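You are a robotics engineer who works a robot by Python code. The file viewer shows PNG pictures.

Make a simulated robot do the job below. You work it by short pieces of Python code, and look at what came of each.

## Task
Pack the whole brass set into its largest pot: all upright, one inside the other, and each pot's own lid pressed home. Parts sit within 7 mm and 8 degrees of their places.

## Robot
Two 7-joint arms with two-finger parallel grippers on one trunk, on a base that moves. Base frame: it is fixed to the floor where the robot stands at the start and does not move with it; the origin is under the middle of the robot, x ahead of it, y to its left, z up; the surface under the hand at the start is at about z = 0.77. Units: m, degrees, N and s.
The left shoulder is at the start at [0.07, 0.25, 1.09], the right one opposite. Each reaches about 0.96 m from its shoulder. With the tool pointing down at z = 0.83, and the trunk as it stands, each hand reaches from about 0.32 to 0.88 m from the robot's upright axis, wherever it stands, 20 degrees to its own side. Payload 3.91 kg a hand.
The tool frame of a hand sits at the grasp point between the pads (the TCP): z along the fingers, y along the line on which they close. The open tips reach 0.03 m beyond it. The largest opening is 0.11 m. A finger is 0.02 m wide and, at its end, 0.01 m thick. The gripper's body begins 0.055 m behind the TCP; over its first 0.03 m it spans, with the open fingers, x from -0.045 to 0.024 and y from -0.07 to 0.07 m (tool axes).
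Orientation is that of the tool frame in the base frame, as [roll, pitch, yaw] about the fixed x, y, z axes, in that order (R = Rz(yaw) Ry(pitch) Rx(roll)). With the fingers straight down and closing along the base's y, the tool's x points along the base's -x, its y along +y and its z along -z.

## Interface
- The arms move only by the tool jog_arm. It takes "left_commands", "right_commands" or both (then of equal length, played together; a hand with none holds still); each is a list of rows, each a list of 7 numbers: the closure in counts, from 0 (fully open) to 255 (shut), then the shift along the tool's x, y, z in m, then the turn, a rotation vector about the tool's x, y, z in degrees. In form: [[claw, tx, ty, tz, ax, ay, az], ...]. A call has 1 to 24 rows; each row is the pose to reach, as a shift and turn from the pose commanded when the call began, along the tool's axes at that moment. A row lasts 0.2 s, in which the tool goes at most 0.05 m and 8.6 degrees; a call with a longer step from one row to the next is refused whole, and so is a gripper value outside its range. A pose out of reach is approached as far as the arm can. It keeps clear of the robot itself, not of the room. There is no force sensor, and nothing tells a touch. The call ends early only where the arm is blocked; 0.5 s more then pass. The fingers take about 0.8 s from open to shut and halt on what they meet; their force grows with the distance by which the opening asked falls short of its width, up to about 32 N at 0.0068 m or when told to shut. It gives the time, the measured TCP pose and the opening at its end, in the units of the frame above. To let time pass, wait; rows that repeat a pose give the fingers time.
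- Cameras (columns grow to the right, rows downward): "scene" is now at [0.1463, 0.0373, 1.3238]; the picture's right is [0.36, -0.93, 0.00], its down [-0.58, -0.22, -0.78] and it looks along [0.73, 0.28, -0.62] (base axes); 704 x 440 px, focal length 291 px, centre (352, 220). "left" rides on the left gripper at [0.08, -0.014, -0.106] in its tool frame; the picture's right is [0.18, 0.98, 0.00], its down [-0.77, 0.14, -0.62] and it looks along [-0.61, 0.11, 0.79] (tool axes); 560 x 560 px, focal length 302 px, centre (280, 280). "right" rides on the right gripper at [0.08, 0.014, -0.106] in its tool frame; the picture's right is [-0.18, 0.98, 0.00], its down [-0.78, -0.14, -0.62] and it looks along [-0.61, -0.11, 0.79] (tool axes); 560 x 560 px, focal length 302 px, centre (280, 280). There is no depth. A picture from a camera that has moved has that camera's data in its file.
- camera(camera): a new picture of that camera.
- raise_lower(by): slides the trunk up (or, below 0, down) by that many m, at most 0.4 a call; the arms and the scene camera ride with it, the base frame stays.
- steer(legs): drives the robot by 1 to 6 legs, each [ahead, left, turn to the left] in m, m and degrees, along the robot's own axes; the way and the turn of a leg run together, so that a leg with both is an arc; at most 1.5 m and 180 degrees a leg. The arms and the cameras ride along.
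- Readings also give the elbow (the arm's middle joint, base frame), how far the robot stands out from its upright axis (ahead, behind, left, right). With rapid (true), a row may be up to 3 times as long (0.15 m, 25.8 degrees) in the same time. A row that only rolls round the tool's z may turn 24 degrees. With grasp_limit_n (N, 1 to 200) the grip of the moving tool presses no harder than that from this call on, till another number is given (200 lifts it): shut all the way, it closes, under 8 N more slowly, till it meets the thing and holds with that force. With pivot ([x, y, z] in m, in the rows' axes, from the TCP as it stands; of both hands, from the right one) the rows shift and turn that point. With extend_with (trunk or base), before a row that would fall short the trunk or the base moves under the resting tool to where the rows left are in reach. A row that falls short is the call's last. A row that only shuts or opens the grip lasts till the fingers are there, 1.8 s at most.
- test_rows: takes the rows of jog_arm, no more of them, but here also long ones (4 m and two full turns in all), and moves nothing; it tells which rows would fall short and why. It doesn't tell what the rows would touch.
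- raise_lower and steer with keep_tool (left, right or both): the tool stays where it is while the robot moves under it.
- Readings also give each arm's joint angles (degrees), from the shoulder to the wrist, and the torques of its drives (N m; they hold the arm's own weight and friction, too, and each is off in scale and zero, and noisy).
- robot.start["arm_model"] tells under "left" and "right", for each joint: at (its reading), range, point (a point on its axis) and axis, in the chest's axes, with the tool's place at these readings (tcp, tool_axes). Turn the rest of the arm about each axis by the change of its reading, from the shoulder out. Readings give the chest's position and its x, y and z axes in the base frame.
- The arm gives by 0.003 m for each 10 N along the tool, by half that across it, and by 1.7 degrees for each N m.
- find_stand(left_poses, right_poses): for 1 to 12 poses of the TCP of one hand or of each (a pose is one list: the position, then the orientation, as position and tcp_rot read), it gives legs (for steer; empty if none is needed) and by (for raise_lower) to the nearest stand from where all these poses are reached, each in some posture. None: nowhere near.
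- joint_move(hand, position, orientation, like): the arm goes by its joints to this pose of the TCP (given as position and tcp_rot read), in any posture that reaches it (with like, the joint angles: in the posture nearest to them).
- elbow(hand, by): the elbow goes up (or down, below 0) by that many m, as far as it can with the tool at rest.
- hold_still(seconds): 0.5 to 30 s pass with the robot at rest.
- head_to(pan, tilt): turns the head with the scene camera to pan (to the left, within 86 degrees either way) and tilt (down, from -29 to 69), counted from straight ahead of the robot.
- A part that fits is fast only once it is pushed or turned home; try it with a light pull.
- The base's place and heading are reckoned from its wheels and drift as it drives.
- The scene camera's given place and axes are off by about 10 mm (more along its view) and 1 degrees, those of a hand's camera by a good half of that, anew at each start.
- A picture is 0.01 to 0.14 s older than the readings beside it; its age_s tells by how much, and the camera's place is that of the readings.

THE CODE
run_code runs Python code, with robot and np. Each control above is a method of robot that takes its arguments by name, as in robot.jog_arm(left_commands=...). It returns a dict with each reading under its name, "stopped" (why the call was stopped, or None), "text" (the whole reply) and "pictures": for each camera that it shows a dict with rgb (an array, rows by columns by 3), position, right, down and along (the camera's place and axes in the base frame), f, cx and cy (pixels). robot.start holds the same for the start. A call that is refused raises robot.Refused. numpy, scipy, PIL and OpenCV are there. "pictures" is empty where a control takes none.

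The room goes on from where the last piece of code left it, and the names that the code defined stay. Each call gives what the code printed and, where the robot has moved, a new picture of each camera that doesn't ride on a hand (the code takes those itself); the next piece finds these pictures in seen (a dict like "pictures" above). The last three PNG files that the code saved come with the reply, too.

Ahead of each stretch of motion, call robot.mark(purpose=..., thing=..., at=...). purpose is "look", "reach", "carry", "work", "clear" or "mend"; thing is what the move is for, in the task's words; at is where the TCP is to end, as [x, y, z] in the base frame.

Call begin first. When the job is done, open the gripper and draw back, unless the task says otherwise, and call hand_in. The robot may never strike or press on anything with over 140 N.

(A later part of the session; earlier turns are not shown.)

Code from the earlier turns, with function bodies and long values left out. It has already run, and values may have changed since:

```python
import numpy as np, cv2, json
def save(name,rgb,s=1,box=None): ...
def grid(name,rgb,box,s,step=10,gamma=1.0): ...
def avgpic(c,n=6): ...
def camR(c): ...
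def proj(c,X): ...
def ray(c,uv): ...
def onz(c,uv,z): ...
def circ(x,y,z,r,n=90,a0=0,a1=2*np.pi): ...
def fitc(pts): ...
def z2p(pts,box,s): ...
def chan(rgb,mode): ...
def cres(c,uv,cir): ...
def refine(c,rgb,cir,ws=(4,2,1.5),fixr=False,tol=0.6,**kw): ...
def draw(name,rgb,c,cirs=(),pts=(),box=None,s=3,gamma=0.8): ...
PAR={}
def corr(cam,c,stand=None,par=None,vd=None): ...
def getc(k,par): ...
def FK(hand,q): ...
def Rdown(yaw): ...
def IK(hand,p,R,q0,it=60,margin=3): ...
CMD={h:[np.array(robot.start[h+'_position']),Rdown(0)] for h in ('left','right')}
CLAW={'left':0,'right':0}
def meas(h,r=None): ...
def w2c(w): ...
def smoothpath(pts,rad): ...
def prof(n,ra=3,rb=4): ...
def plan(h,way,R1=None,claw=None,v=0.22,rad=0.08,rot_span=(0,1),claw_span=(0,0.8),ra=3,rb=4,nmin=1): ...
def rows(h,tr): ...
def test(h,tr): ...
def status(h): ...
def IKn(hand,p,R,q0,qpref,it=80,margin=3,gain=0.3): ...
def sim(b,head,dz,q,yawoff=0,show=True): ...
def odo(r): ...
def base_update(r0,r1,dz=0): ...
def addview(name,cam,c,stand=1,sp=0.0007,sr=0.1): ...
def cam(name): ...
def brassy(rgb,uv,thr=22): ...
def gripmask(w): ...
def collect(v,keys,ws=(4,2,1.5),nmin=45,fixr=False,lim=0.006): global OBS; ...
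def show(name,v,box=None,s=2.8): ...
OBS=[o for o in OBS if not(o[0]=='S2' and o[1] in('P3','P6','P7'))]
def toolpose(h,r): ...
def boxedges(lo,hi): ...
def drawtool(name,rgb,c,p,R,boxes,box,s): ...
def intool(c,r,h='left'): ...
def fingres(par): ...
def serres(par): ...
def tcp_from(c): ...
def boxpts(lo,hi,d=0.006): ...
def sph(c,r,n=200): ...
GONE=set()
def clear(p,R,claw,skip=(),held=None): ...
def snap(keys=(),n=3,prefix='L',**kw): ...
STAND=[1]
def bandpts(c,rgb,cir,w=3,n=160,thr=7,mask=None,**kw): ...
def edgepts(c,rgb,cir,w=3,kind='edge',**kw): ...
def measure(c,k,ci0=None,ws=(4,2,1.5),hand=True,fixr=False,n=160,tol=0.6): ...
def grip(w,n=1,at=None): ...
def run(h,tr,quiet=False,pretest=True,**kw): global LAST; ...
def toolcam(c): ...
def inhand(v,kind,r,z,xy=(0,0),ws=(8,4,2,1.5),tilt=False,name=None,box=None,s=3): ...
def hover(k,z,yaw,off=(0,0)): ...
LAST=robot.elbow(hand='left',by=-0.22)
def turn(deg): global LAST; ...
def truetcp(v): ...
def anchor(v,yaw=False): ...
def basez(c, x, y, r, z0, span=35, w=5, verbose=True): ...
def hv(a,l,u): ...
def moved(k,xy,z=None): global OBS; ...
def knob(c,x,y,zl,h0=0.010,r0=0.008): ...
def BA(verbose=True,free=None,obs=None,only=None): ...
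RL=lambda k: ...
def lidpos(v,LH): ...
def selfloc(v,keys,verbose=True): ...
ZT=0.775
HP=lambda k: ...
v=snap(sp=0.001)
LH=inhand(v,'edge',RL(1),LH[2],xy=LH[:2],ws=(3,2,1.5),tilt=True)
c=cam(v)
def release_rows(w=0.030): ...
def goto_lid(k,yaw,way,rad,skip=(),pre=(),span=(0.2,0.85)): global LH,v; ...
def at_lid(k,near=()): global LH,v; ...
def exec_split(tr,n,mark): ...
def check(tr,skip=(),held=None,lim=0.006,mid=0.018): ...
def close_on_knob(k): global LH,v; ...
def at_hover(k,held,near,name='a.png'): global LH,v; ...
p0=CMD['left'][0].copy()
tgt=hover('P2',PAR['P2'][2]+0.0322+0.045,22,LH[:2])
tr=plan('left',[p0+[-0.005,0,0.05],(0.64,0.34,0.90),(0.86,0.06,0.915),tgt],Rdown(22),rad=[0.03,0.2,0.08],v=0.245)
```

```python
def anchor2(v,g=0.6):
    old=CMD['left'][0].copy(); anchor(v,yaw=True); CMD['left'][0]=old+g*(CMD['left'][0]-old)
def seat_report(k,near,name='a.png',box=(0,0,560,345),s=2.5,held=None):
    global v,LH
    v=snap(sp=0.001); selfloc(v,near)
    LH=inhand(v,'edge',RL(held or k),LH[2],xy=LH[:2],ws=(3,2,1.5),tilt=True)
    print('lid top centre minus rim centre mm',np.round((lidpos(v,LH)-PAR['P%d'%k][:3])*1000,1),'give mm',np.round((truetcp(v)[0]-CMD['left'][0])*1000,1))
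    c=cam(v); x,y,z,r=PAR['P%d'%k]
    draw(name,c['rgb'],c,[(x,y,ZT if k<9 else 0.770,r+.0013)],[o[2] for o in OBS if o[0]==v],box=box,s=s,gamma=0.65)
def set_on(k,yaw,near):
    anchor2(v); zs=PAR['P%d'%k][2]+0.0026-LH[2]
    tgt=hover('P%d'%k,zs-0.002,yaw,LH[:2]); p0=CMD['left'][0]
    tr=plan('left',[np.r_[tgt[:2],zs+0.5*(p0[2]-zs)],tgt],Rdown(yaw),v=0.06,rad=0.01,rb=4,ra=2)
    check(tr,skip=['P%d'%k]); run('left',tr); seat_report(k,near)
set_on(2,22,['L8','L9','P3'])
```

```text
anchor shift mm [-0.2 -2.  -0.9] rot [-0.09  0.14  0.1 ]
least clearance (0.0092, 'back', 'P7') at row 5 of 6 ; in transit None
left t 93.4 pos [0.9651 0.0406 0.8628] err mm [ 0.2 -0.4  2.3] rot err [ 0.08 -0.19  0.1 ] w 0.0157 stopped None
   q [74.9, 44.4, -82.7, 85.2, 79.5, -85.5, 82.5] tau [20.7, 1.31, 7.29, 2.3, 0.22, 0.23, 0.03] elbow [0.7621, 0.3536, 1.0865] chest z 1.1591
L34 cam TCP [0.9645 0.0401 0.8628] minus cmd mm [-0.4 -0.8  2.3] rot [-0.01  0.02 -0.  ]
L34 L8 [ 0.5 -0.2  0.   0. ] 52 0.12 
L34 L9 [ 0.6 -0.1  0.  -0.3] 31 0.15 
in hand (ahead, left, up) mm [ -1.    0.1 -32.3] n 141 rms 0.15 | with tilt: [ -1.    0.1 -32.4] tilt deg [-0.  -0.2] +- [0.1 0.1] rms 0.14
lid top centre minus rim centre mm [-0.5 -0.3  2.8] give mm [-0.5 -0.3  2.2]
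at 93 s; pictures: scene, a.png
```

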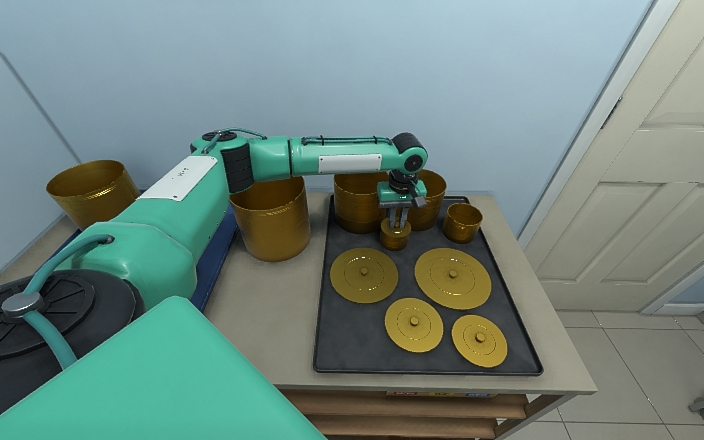

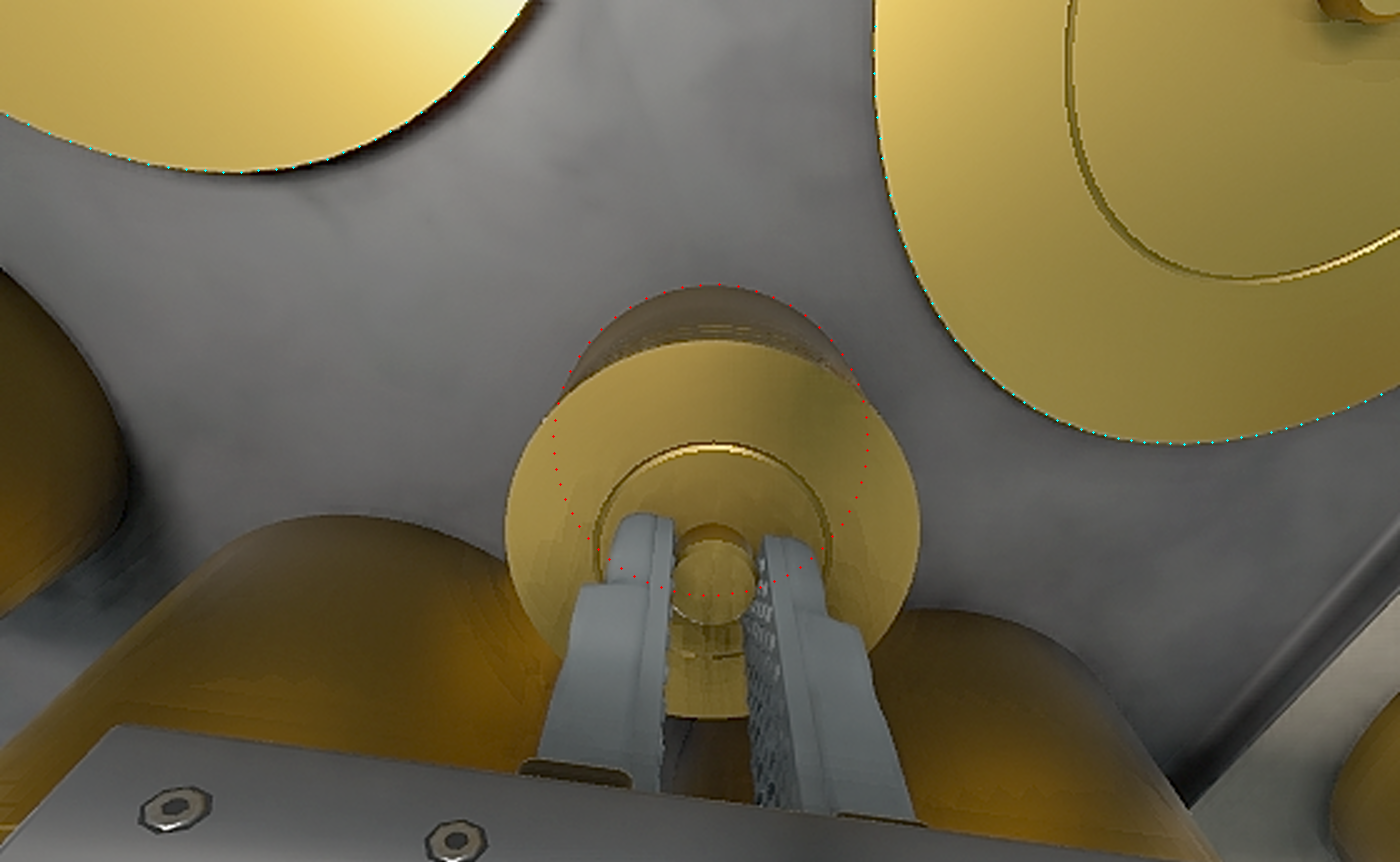

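```python
def press(k,near,d=0.008):
    global ZSEAT
    p0=CMD['left'][0].copy(); R=CMD['left'][1]
    robot.mark(purpose="work",thing="lid %d"%k,at=[float(x) for x in truetcp(v)[0]])
    run('left',[(255,p0-[0,0,d/2],R),(255,p0-[0,0,d],R)]); seat_report(k,near,name='b.png',s=1.5); ZSEAT=truetcp(v)[0][2]
def pull(k,at,h=0.012):
    global v,LH
    p0=CMD['left'][0].copy(); R=CMD['left'][1]; q=lambda z: np.r_[p0[:2],z]
    robot.mark(purpose="carry",thing="closed pot %d"%k,at=[float(x) for x in at])
    v0=v
    run('left',[(255,q(ZSEAT-0.003),R),(255,q(ZSEAT+0.004),R),(255,q(ZSEAT+h),R)])
    v=snap(sp=0.001); LH=inhand(v,'edge',RL(k),LH[2],xy=LH[:2],ws=(3,2,1.5),tilt=True)
    c=cam(v); draw('a.png',c['rgb'],c,[],box=(0,0,560,345),s=2.5,gamma=0.65)
    print('risen mm',round((truetcp(v)[0][2]-ZSEAT)*1000,1))
    S=avgpic('scene',3); cs=corr('scene',S,STAND[0]); x,y,z,r=PAR['P%d'%k]; u=proj(cs,[x,y,(z+ZT)/2])[0]
    draw('c.png',S['rgb'],cs,[(x,y,ZT,r+.0013)],box=(u[0]-60,u[1]-55,u[0]+60,u[1]+45),s=8,gamma=0.6)
press(2,['L8','L9']); pull(2,hover('P3',0.866,0))
```

```text
left t 94.2 pos [0.9652 0.0405 0.8627] err mm [ 0.3 -0.5 10.2] rot err [-0.02 -0.22  0.1 ] w 0.0157 stopped None
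   q [74.7, 44.1, -82.6, 84.7, 79.4, -85.5, 82.3] tau [12.0, 0.12, 2.64, 1.84, 0.23, 1.07, 0.01] elbow [0.763, 0.3506, 1.0827] chest z 1.1597
L35 cam TCP [0.9646 0.0399 0.8626] minus cmd mm [-0.3 -1.  10.2] rot [-0.01 -0.03  0.01]
L35 L8 [ 0.3 -0.3  0.   0.2] 52 0.12 
L35 L9 [ 0.4 -0.3  0.  -0.1] 31 0.15 
in hand (ahead, left, up) mm [ -1.    0.1 -32.3] n 141 rms 0.14 | with tilt: [ -1.    0.1 -32.4] tilt deg [ 0.1 -0.1] +- [0.1 0.1] rms 0.14
lid top centre minus rim centre mm [-0.4 -0.4  2.7] give mm [-0.4 -0.4 10.2]
left t 95.3 pos [0.9646 0.0398 0.8726] err mm [-0.3 -1.2 -2. ] rot err [-0.06 -0.13  0.1 ] w 0.0157 stopped None
   q [75.4, 44.6, -81.9, 85.8, 79.8, -86.7, 82.7] tau [26.02, 2.83, 10.87, 1.94, 0.14, -0.08, -0.08] elbow [0.7664, 0.3531, 1.0881] chest z 1.1607
L36 cam TCP [0.9658 0.0403 0.8732] minus cmd mm [ 0.9 -0.6 -1.4] rot [-0.1   0.12 -0.02]
in hand (ahead, left, up) mm [ -1.    0.1 -32.3] n 141 rms 0.13 | with tilt: [ -1.    0.1 -32.3] tilt deg [ 0.1 -0.1] +- [0.1 0.1] rms 0.13
risen mm 10.6
at 95 s; pictures: scene, b.png, a.png, c.png
```

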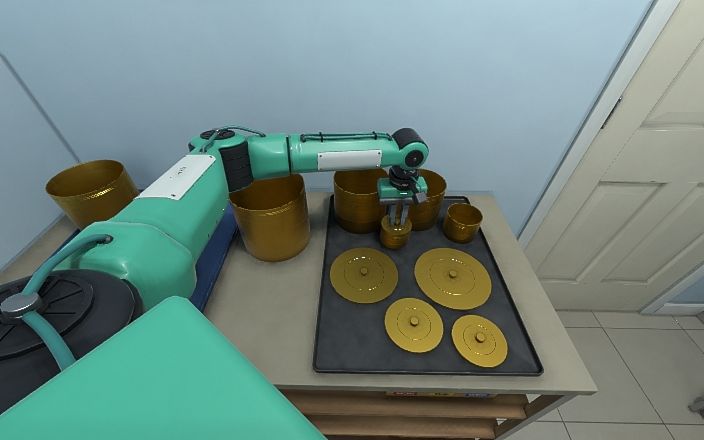

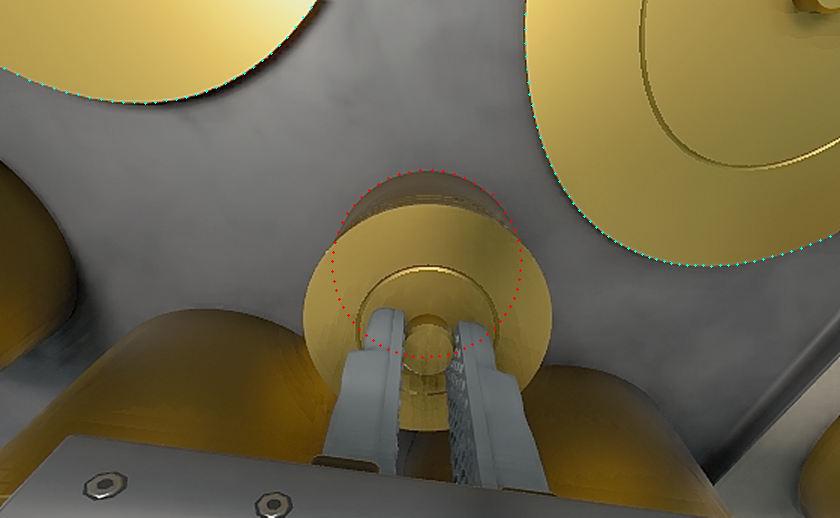

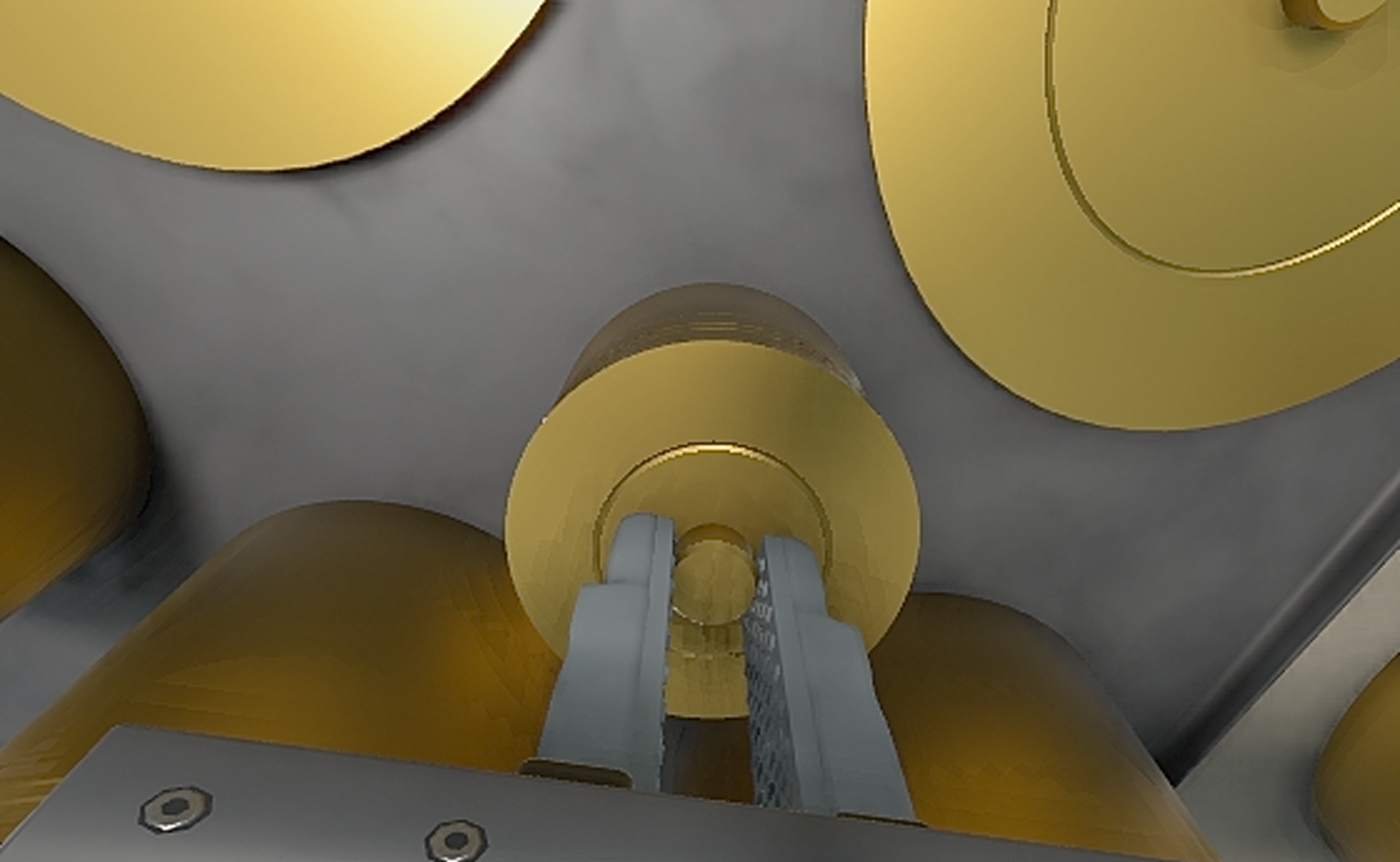

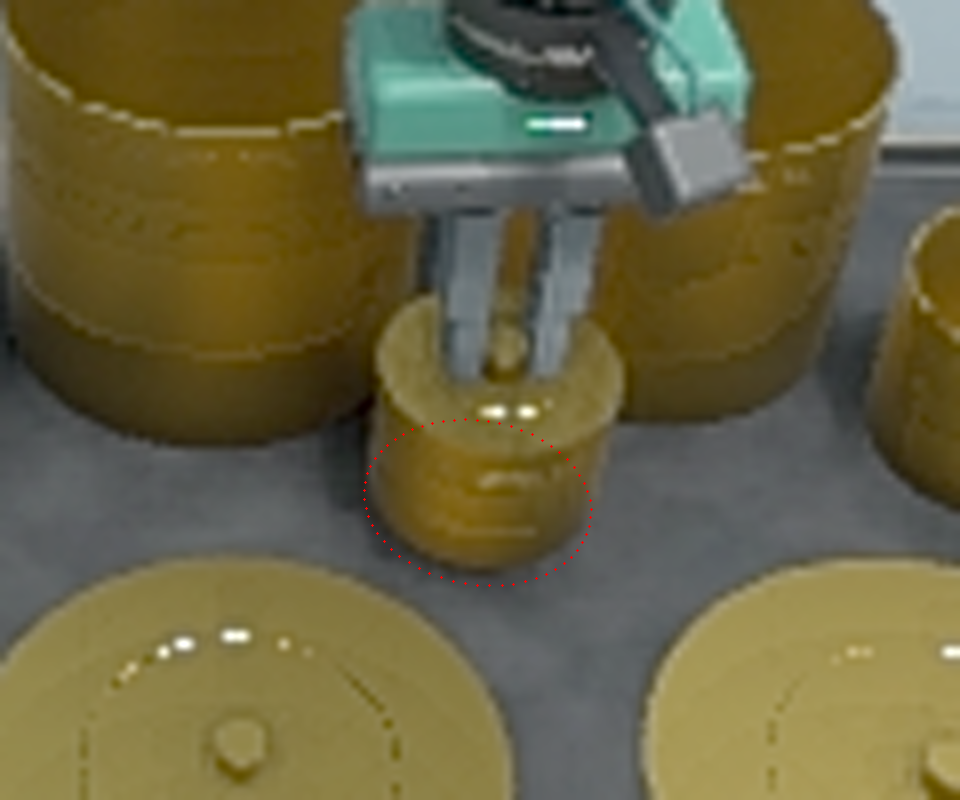

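```python
GONE.add('P2'); anchor2(v)
print([(y,*clear(hover('P3',0.865,y),Rdown(y),w2c(.03),skip=['P3'])) for y in range(-30,40,10)])
p0=CMD['left'][0].copy()
tgt=hover('P3',PAR['P3'][2]+HP(2)+0.0323+0.025,-10,LH[:2])
tr=plan('left',[p0+[-0.02,-0.012,0.045],(0.955,-0.10,0.965),tgt],Rdown(-10),rad=[0.03,0.08],v=0.2)
check(tr,held=(RL(2),HP(2)))
run('left',tr); at_hover(3,2,['L9','P6'])
```

```text
anchor shift mm [ 1.3 -0.5 -1.4] rot [-0.1   0.12  0.03]
[(-30, 0.022, 'body', 'P6'), (-20, 0.0233, 'body', 'P6'), (-10, 0.0236, 'body', 'P6'), (0, 0.0222, 'body', 'P6'), (10, 0.0217, 'body', 'P6'), (20, 0.0223, 'body', 'P6'), (30, 0.0245, 'body', 'P6')]
least clearance (0.0188, 'back', 'P7') at row 1 of 10 ; in transit (0.0268, 'held', 'P6')
left t 98.3 pos [ 1.0586 -0.1344  0.9589] err mm [ 0.8 -2.4  0.8] rot err [ 0.18 -0.13 -0.2 ] w 0.0157 stopped None
   q [86.5, 12.4, -81.8, 41.2, 81.9, -92.2, 38.2] tau [33.56, -0.03, 7.15, 1.95, 0.04, 0.01, -0.09] elbow [0.7943, 0.1321, 1.1396] chest z 1.1607
L37 cam TCP [ 1.0577 -0.1356  0.9589] minus cmd mm [-0.1 -3.6  0.8] rot [ 0.39  0.02 -0.28]
in hand (ahead, left, up) mm [ -1.    0.1 -32.3] n 113 rms 0.14 | with tilt: [ -1.    0.1 -32.3] tilt deg [0.1 0.1] +- [0.2 0.1] rms 0.14
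L37 P3 [ 1.1 -1.3  0.   0. ] 75 0.09 
L37 L9 [ 1.3 -1.4  0.  -0.1] 29 0.11 
L37 P6 [ 1.1 -1.   0.  -0. ] 105 0.19 
P3 [ 1.0571 -0.132   0.8454  0.0461] +- [0.8 0.6 0.5 0.1]
v_L37 [-0.0007  0.0007 -0.0001  0.0014  0.0005 -0.0003] +- [0.5 0.5 0.4 1.3 1.2 1.1]
lid top centre minus rim centre mm [-0.6 -1.9 81. ]
at 98 s; pictures: scene, a.png
```

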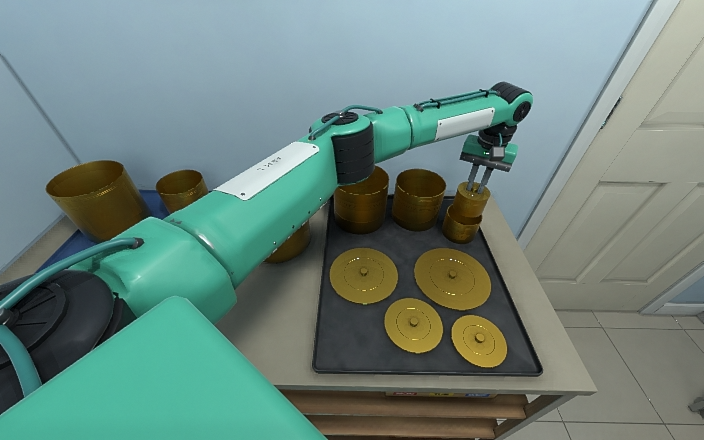

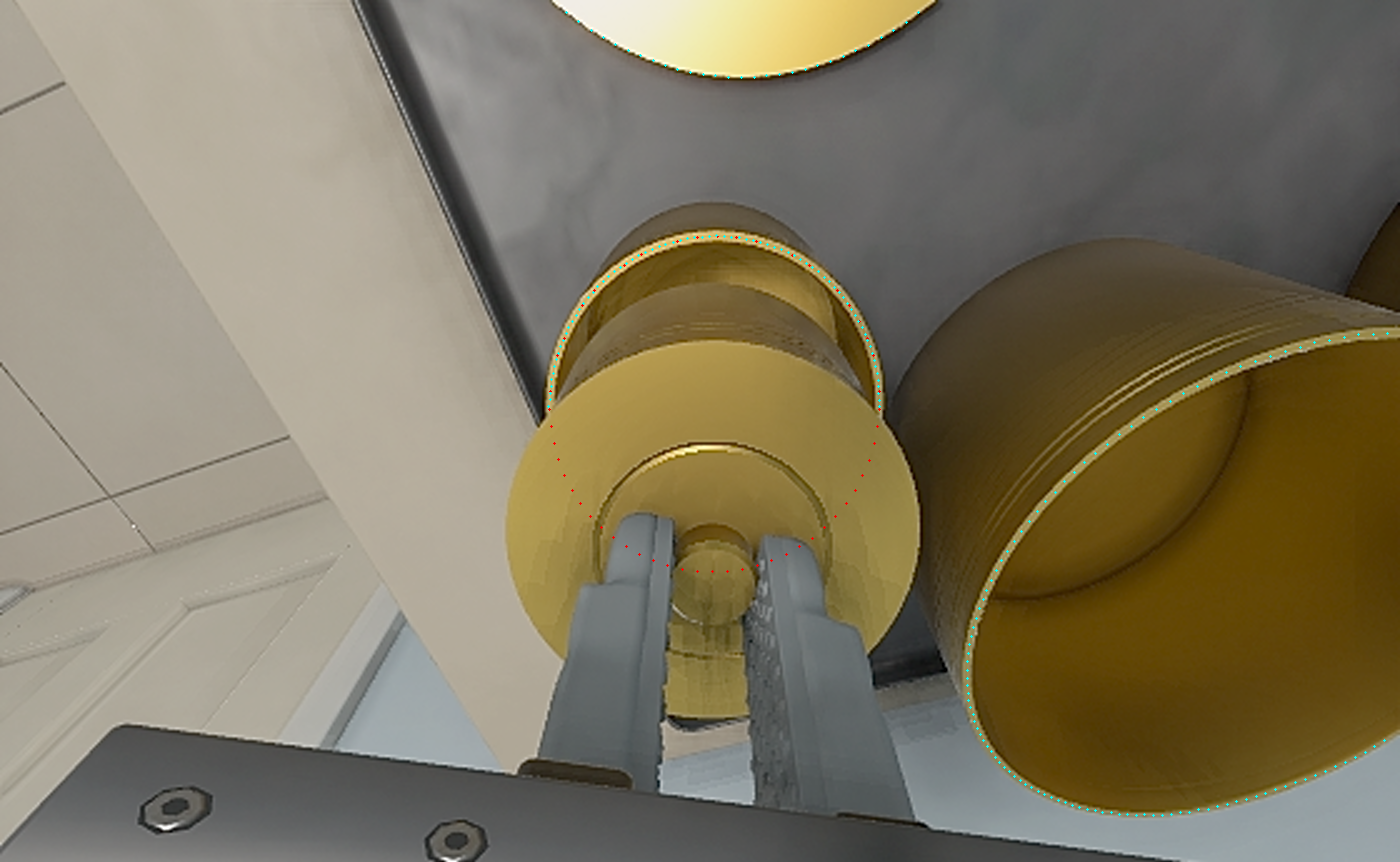

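```python
def lower_in(k,yaw,near,vv=0.09,extra=0.0005):
    anchor2(v); zs=PAR['P%d'%k][2]-0.0127-LH[2]
    tgt=hover('P%d'%k,zs-extra,yaw,LH[:2]); p0=CMD['left'][0]
    tr=plan('left',[np.r_[tgt[:2],p0[2]-0.012],tgt],Rdown(yaw),v=vv,rad=0.006,rb=4,ra=4,rot_span=(0,0.3))
    check(tr,skip=['P%d'%k]); run('left',tr); seat_report(k,['P%d'%k]+list(near),held=k-1)
lower_in(3,-10,['L9','P6'])
```

```text
anchor shift mm [-0.4 -2.5  0.7] rot [ 0.48  0.05 -0.24]
least clearance (0.0232, 'body', 'P6') at row 9 of 9 ; in transit None
left t 100.3 pos [ 1.0571 -0.1323  0.8665] err mm [-1.   0.1  1.9] rot err [ 0.16 -0.23 -0.1 ] w 0.0157 stopped None
   q [80.3, 11.5, -84.0, 38.6, 80.7, -84.9, 36.8] tau [31.13, -0.13, 5.81, 1.86, 0.02, 0.03, -0.07] elbow [0.7872, 0.1275, 1.0925] chest z 1.1577
L38 cam TCP [ 1.0572 -0.1305  0.8654] minus cmd mm [-0.9  1.8  0.8] rot [ 0.32 -0.04 -0.14]
L38 P3 [ 0.3  1.   0.  -0.2] 115 0.13 
L38 L9 [0.5 0.6 0.  0.1] 21 0.12 
in hand (ahead, left, up) mm [ -0.9   0.1 -32.4] n 154 rms 0.11 | with tilt: [ -0.9   0.1 -32.3] tilt deg [0.1 0.1] +- [0.1 0.1] rms 0.11
lid top centre minus rim centre mm [ -0.9   1.2 -11.9] give mm [-1.   1.1  1.4]
at 100 s; pictures: scene, a.png
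```

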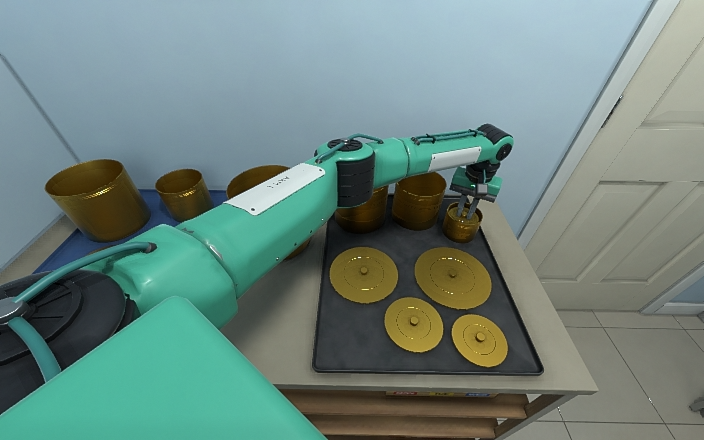

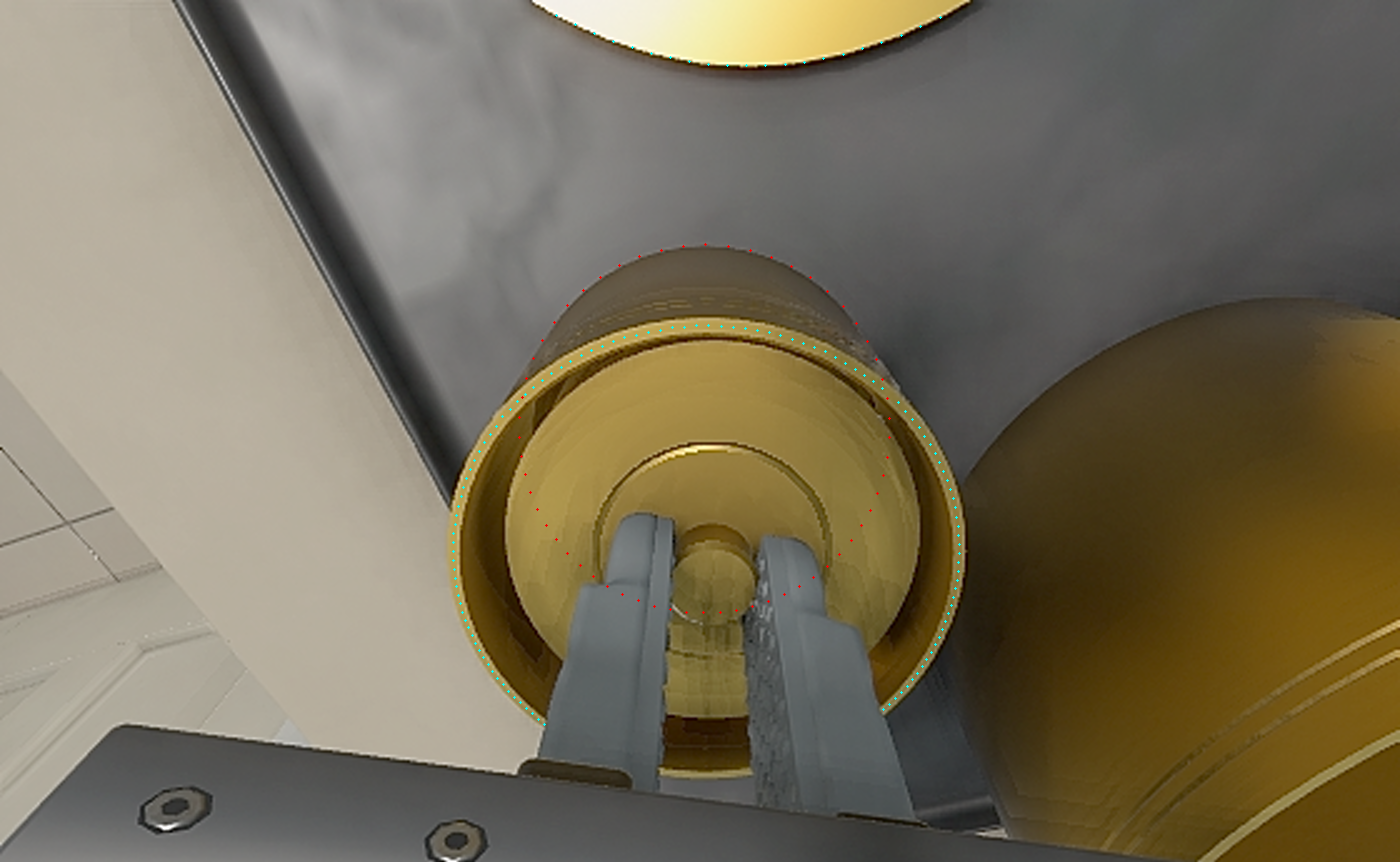

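```python
def let_go(k):
    anchor2(v); p0=CMD['left'][0].copy()
    robot.mark(purpose="clear",thing="closed pot %d"%k,at=[float(x) for x in p0])
    return p0
p0=let_go(2); c0=CLAW['left']; CLAW['left']=w2c(0.03)
tr,tgt=goto_lid(3,40,[p0+[-0.004,0,0.06],(0.80,0.04,0.925)],[0.03,0.2],skip=['P3']); test('left',tr)
run('left',release_rows(),quiet=True)
robot.mark(purpose="reach",thing="lid 3",at=[float(x) for x in tgt])
run('left',tr); at_lid(3,['L6','P4'])
```

```text
anchor shift mm [-1.   1.1  1.4] rot [ 0.31 -0.05 -0.18]
least clearance (0.0287, 'body', 'P6') at row 1 of 23 ; in transit (0.0343, 'finger', 'P6')
23 rows: left hand would fall short: row 15, 16, 17, 18, 19, 20 (row 15: joint 4 at its end (1 is at the shoulder); short by 0.036 m and 3.0 degrees; another posture of the arm reaches the last pose; with extend_with the robot looks for a place from which the rows are in reach)
left hand would fall short: row 15, 16, 17, 18, 19, 20 (row 15: joint 4 at its end (1 is at the shoulder); short by 0.036 m and 3.0 degrees; another posture of the arm reaches the last pose; with extend_with the robot looks for a place from which the rows are in reach)
Traceback (most recent call last):
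  File "code64", line 10, in <module>
    run('left',tr); at_lid(3,['L6','P4'])
    ~~~^^^^^^^^^^^
  File "code29", line 8, in run
    if 'every row is in reach' not in t: print(t); raise RuntimeError('not in reach; nothing moved')
                                                   ^^^^^^^^^^^^^^^^^^^^^^^^^^^^^^^^^^^^^^^^^^^^^^^^^
RuntimeError: not in reach; nothing moved
at 101 s; pictures: scene
```

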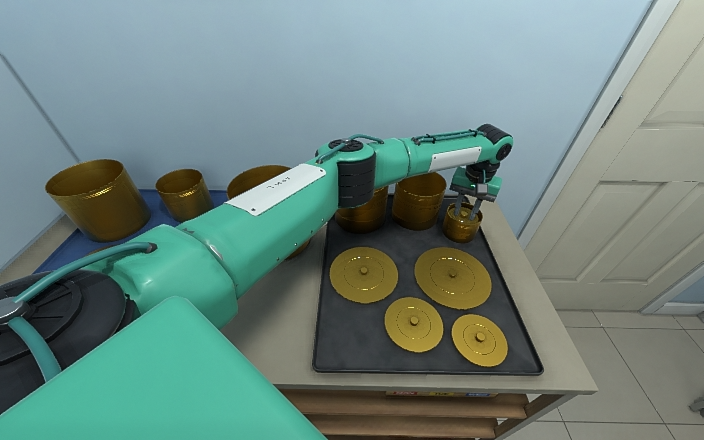

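```python
tr,tgt=goto_lid(3,40,[p0+[-0.004,0,0.06],(0.86,0.0,0.915),(0.67,0.37,0.885)],[0.03,0.15,0.15],skip=['P3']); test('left',tr)
run('left',tr); at_lid(3,['L6','P4'])
```

```text
least clearance (0.0287, 'body', 'P6') at row 1 of 23 ; in transit (0.0341, 'finger', 'P6')
23 rows: every row is in reach
left t 106.5 pos [0.5334 0.4674 0.8116] err mm [-1.6 -3.9  0.9] rot err [0.08 0.06 0.3 ] w 0.0338 stopped None
   q [68.3, 132.7, -116.7, 134.3, 68.3, -49.6, 66.1] tau [-6.58, 5.1, 4.5, 3.49, 0.2, 0.37, -0.01] elbow [0.2752, 0.5703, 1.2456] chest z 1.1584
L39 cam TCP [0.5335 0.4683 0.8106] minus cmd mm [-1.5 -3.  -0.2] rot [0.06 0.22 0.1 ]
in hand (ahead, left, up) mm [  3.3  -0.1 -32.3] n 157 rms 0.12 | with tilt: [  3.3  -0.1 -32.4] tilt deg [-0.1 -0.2] +- [0.1 0.1] rms 0.11
L39 L3 [ 0.9 -1.3  0.  -0.4] 126 0.1
at 107 s; pictures: scene, a.png
```

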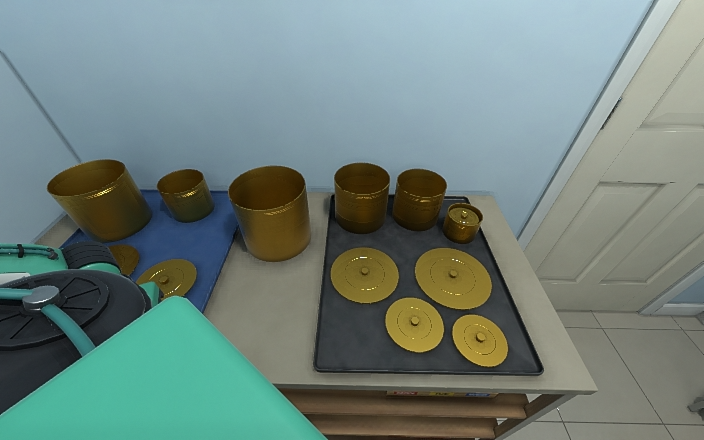

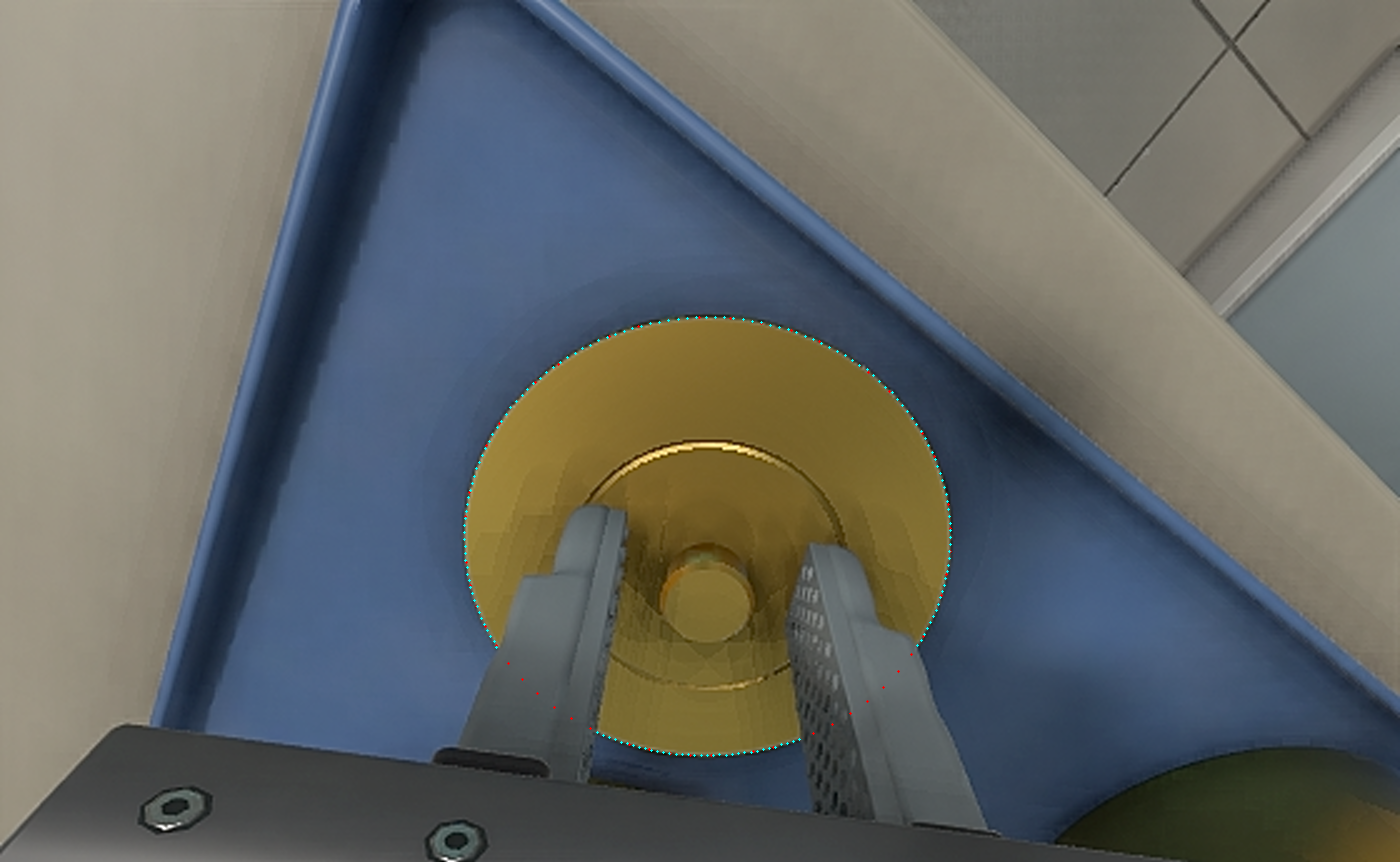

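```python
def goto_lid(k,yaw,way,rad,skip=(),span=(0.2,0.85)):
    tgt=hover('L%d'%k,PAR['zl'][0]+0.0325,yaw,(-0.0005,0))
    tr=plan('left',list(way)+[tgt+[0,0,0.075],tgt],Rdown(yaw),claw=w2c(0.034),claw_span=(0.3,0.7),rad=list(rad)+[0.05],v=0.245,rot_span=span,rb=5)
    check(tr,skip=skip); return tr,tgt
def close_on_knob(k):
    global v,LH
    BA(free=['v_'+v,'L%d'%k],verbose=False); zc=CMD['left'][0][2]; anchor(v,yaw=True)
    p0=CMD['left'][0].copy(); R=CMD['left'][1]; dz=LH[2]+0.0323; sh_=np.array([0.8*(LH[0]+0.0007),0.8*LH[1]])
    p1=p0+hv(*sh_,dz if dz<-0.0006 else (0.0008 if np.linalg.norm(sh_)>0.0015 else 0))
    run('left',[(w2c(0.026),p1,R),(255,p1,R)],quiet=True)
    v=snap(sp=0.001); LH=inhand(v,'edge',RL(k),-0.0323,xy=(-0.0005,0),ws=(8,4,2,1.5),tilt=True); print('width',LAST['left_width'])
    assert 0.0135<LAST['left_width']<0.017
close_on_knob(3)
p0=CMD['left'][0].copy()
tgt=hover('P3',PAR['P3'][2]+0.0323+0.06,-10,LH[:2])
tr=plan('left',[p0+[0.004,0,0.05],(0.68,0.35,0.885),(0.92,-0.06,0.95),tgt],Rdown(-10),rad=[0.03,0.15,0.12],v=0.245)
check(tr,held=(RL(3),0.007))
robot.mark(purpose="carry",thing="lid 3",at=[float(x) for x in hover('P3',PAR['P3'][2]+0.035,-10,LH[:2])])
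run('left',tr); at_hover(3,3,['L9','P6'])
```

```text
anchor shift mm [-2.8 -2.4  0.8] rot [0.08 0.24 0.17]
L40 cam TCP [0.5354 0.4703 0.8116] minus cmd mm [ 0.7 -0.6 -0.7] rot [-0.06  0.23  0.05]
in hand (ahead, left, up) mm [  2.4   0.1 -32.5] n 160 rms 0.14 | with tilt: [  2.4   0.1 -32.6] tilt deg [-0.1 -0.1] +- [0.1 0.1] rms 0.13
width 0.0157
least clearance (0.0168, 'held', 'P6') at row 19 of 21 ; in transit (0.0168, 'held', 'P6')
Traceback (most recent call last):
  File "code66", line 18, in <module>
    check(tr,held=(RL(3),0.007))
    ~~~~~^^^^^^^^^^^^^^^^^^^^^^^
  File "code59", line 8, in check
    if cs[i][0]<lim or (fast and min(fast)[0]<mid): raise RuntimeError('too close; nothing moved')
                                                    ^^^^^^^^^^^^^^^^^^^^^^^^^^^^^^^^^^^^^^^^^^^^^^
RuntimeError: too close; nothing moved
at 107 s; pictures: scene
```

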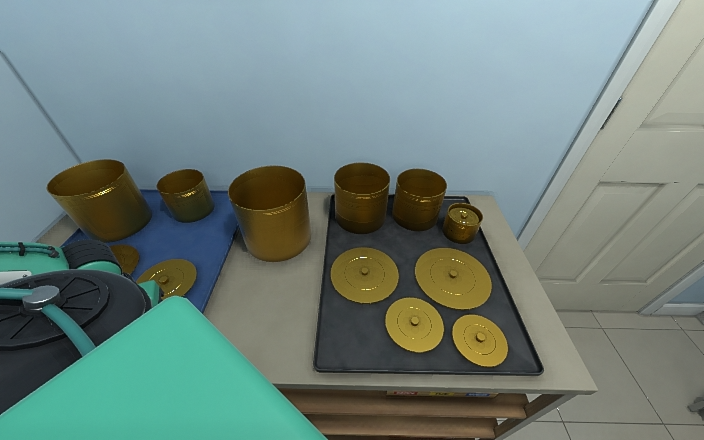

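```python
tr=plan('left',[p0+[0.004,0,0.05],(0.68,0.35,0.885),(0.92,-0.10,0.96),tgt],Rdown(-10),rad=[0.03,0.15,0.12],v=0.245)
check(tr,held=(RL(3),0.007))
robot.mark(purpose="carry",thing="lid 3",at=[float(x) for x in hover('P3',PAR['P3'][2]+0.035,-10,LH[:2])])
run('left',tr); at_hover(3,3,['L9','P6'])
```

```text
least clearance (0.02, 'held', 'P6') at row 21 of 21 ; in transit (0.0207, 'held', 'P6')
left t 112.6 pos [ 1.0555 -0.1303  0.9357] err mm [ 0.7  1.4 -2. ] rot err [ 0.39 -0.07  0.2 ] w 0.0157 stopped None
   q [86.2, 13.3, -85.5, 42.4, 84.6, -89.7, 39.0] tau [32.79, -0.51, 6.85, 1.12, 0.09, 0.07, -0.06] elbow [0.7951, 0.137, 1.1327] chest z 1.1567
L41 cam TCP [ 1.0564 -0.1292  0.9349] minus cmd mm [ 1.6  2.5 -2.8] rot [0.47 0.15 0.03]
in hand (ahead, left, up) mm [  2.5   0.1 -32.6] n 116 rms 0.21 | with tilt: [  2.4   0.1 -32.2] tilt deg [-0.5  0.2] +- [0.1 0.1] rms 0.18
L41 P3 [1.4 0.8 0.  0.3] 53 0.13 
L41 L9 [0.7 0.8 0.  0.2] 29 0.12 
L41 P6 [ 1.4  1.2  0.  -0. ] 58 0.15 
P3 [ 1.0573 -0.1318  0.8455  0.0461] +- [0.7 0.5 0.5 0.1]
v_L41 [-0.0009 -0.0009 -0.0007  0.0014 -0.0011  0.0005] +- [0.4 0.4 0.3 1.2 1.  1. ]
lid top centre minus rim centre mm [ 1.   2.1 56.2]
at 113 s; pictures: scene, a.png
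```

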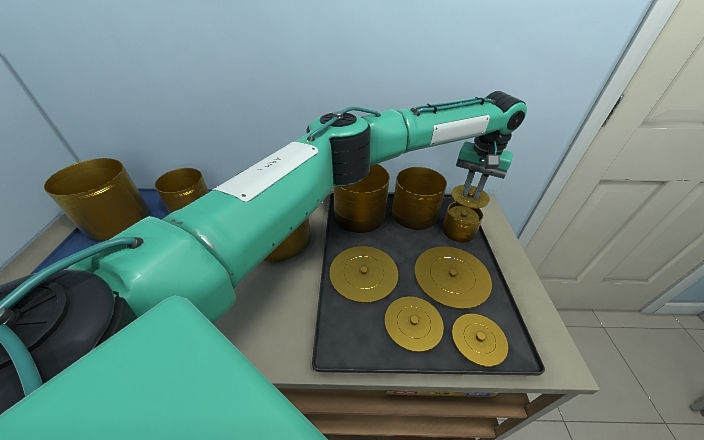

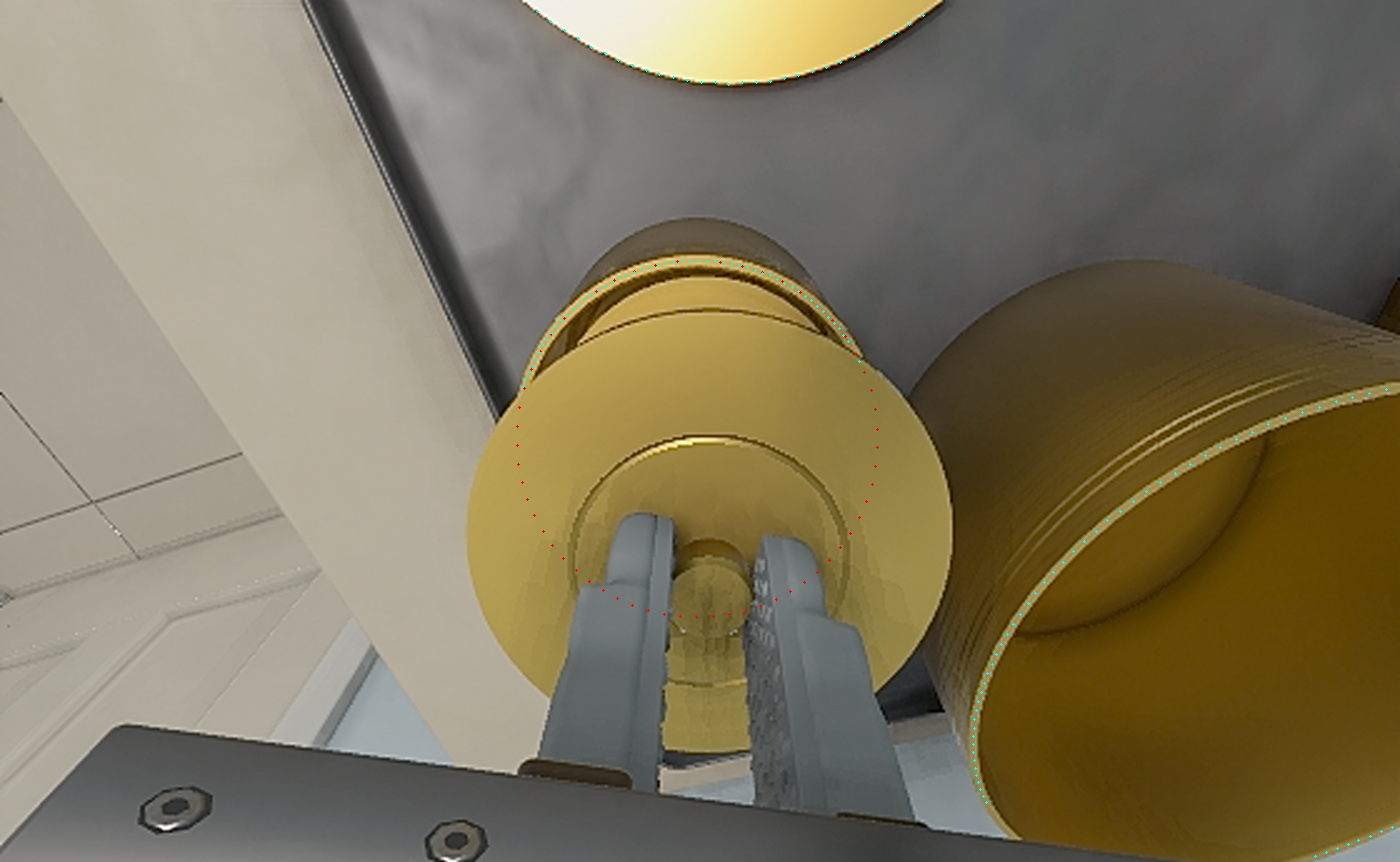

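```python
def anchor2(v,g=0.6):
    old=CMD['left'][0].copy(); anchor(v,yaw=True); CMD['left'][0]=old+np.array([g,g,0.9])*(CMD['left'][0]-old)
set_on(3,-10,['L9','P6'])
```

```text
anchor shift mm [ 1.1  2.  -3.5] rot [0.55 0.08 0.11]
least clearance (0.0361, 'body', 'P6') at row 8 of 8 ; in transit None
left t 114.5 pos [ 1.0558 -0.1336  0.8814] err mm [ 0.9 -2.1  2.7] rot err [-0.   0.   0.2] w 0.0157 stopped None
   q [81.8, 12.3, -85.3, 40.5, 82.4, -85.6, 38.3] tau [29.69, -0.61, 6.25, 1.75, 0.2, -0.12, 0.0] elbow [0.7912, 0.1338, 1.1015] chest z 1.1579
L42 cam TCP [ 1.0551 -0.1323  0.88  ] minus cmd mm [ 0.1 -0.8  1.4] rot [ 0.34 -0.    0.14]
L42 L9 [ 1.1 -0.2  0.  -0. ] 26 0.13 
L42 P6 [ 0.1 -0.7  0.  -0. ] 15 0.08 
in hand (ahead, left, up) mm [  2.4   0.1 -32.6] n 128 rms 0.14 | with tilt: [  2.4   0.1 -32.6] tilt deg [-0.1 -0.2] +- [0.1 0.1] rms 0.12
lid top centre minus rim centre mm [-0.6 -0.3  2.7] give mm [-0.5 -0.5  2.1]
at 114 s; pictures: scene, a.png
```

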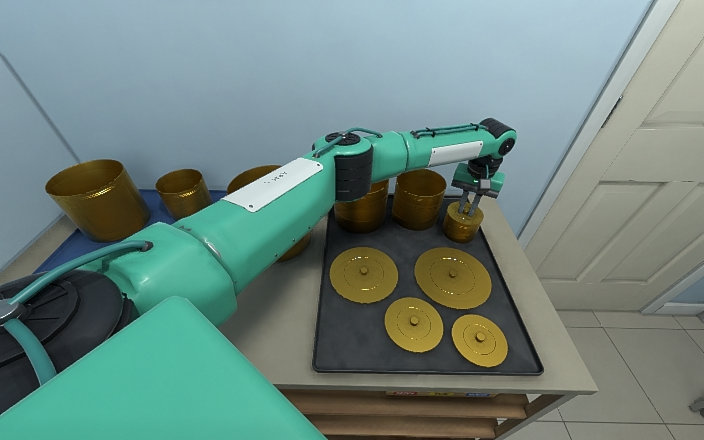

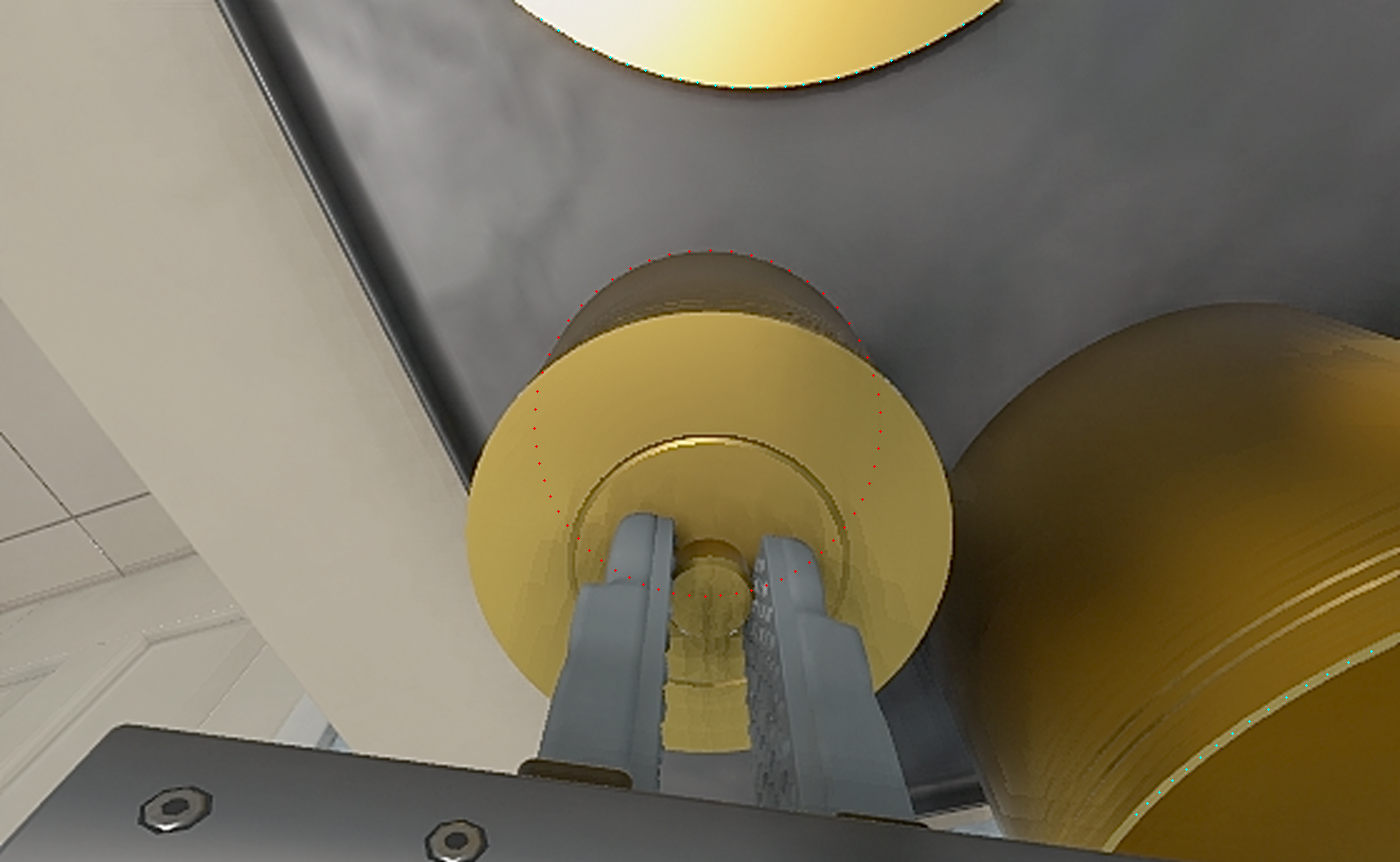

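```python
press(3,['L9','P6']); pull(3,hover('P4',0.883,70))
```

```text
left t 115.0 pos [ 1.056  -0.1338  0.8813] err mm [ 1.1 -2.3 10.6] rot err [ 0.08 -0.12  0.2 ] w 0.0157 stopped None
   q [81.6, 11.7, -85.2, 39.3, 82.3, -85.6, 37.6] tau [19.53, -1.88, 2.81, 1.23, 0.19, 0.83, -0.08] elbow [0.7933, 0.1273, 1.1024] chest z 1.1583
L43 cam TCP [ 1.0551 -0.1325  0.88  ] minus cmd mm [ 0.2 -1.   9.3] rot [ 0.38 -0.05  0.1 ]
L43 L9 [ 1.2 -0.2  0.  -0.1] 26 0.16 
L43 P6 [-0.2 -1.4  0.  -0.8] 15 0.07 
in hand (ahead, left, up) mm [  2.4   0.1 -32.6] n 129 rms 0.16 | with tilt: [  2.4   0.1 -32.6] tilt deg [-0.2 -0.1] +- [0.1 0.1] rms 0.15
lid top centre minus rim centre mm [-0.5 -0.4  2.6] give mm [-0.4 -0.6 10. ]
left t 116.7 pos [ 1.055  -0.1339  0.8945] err mm [ 0.1 -2.4  1.8] rot err [0.12 0.08 0.2 ] w 0.0157 stopped None
   q [82.5, 12.6, -84.5, 41.3, 82.1, -87.0, 38.7] tau [34.91, 0.23, 7.41, 1.94, 0.02, -0.06, -0.04] elbow [0.7931, 0.1319, 1.1092] chest z 1.1581
L44 cam TCP [ 1.0548 -0.1327  0.895 ] minus cmd mm [-0.2 -1.3  2.3] rot [0.44 0.1  0.11]
in hand (ahead, left, up) mm [  2.4   0.1 -32.5] n 126 rms 0.16 | with tilt: [  2.4   0.1 -32.6] tilt deg [-0.2 -0.2] +- [0.1 0.1] rms 0.14
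risen mm 14.3
at 117 s; pictures: scene, b.png, a.png, c.png
```

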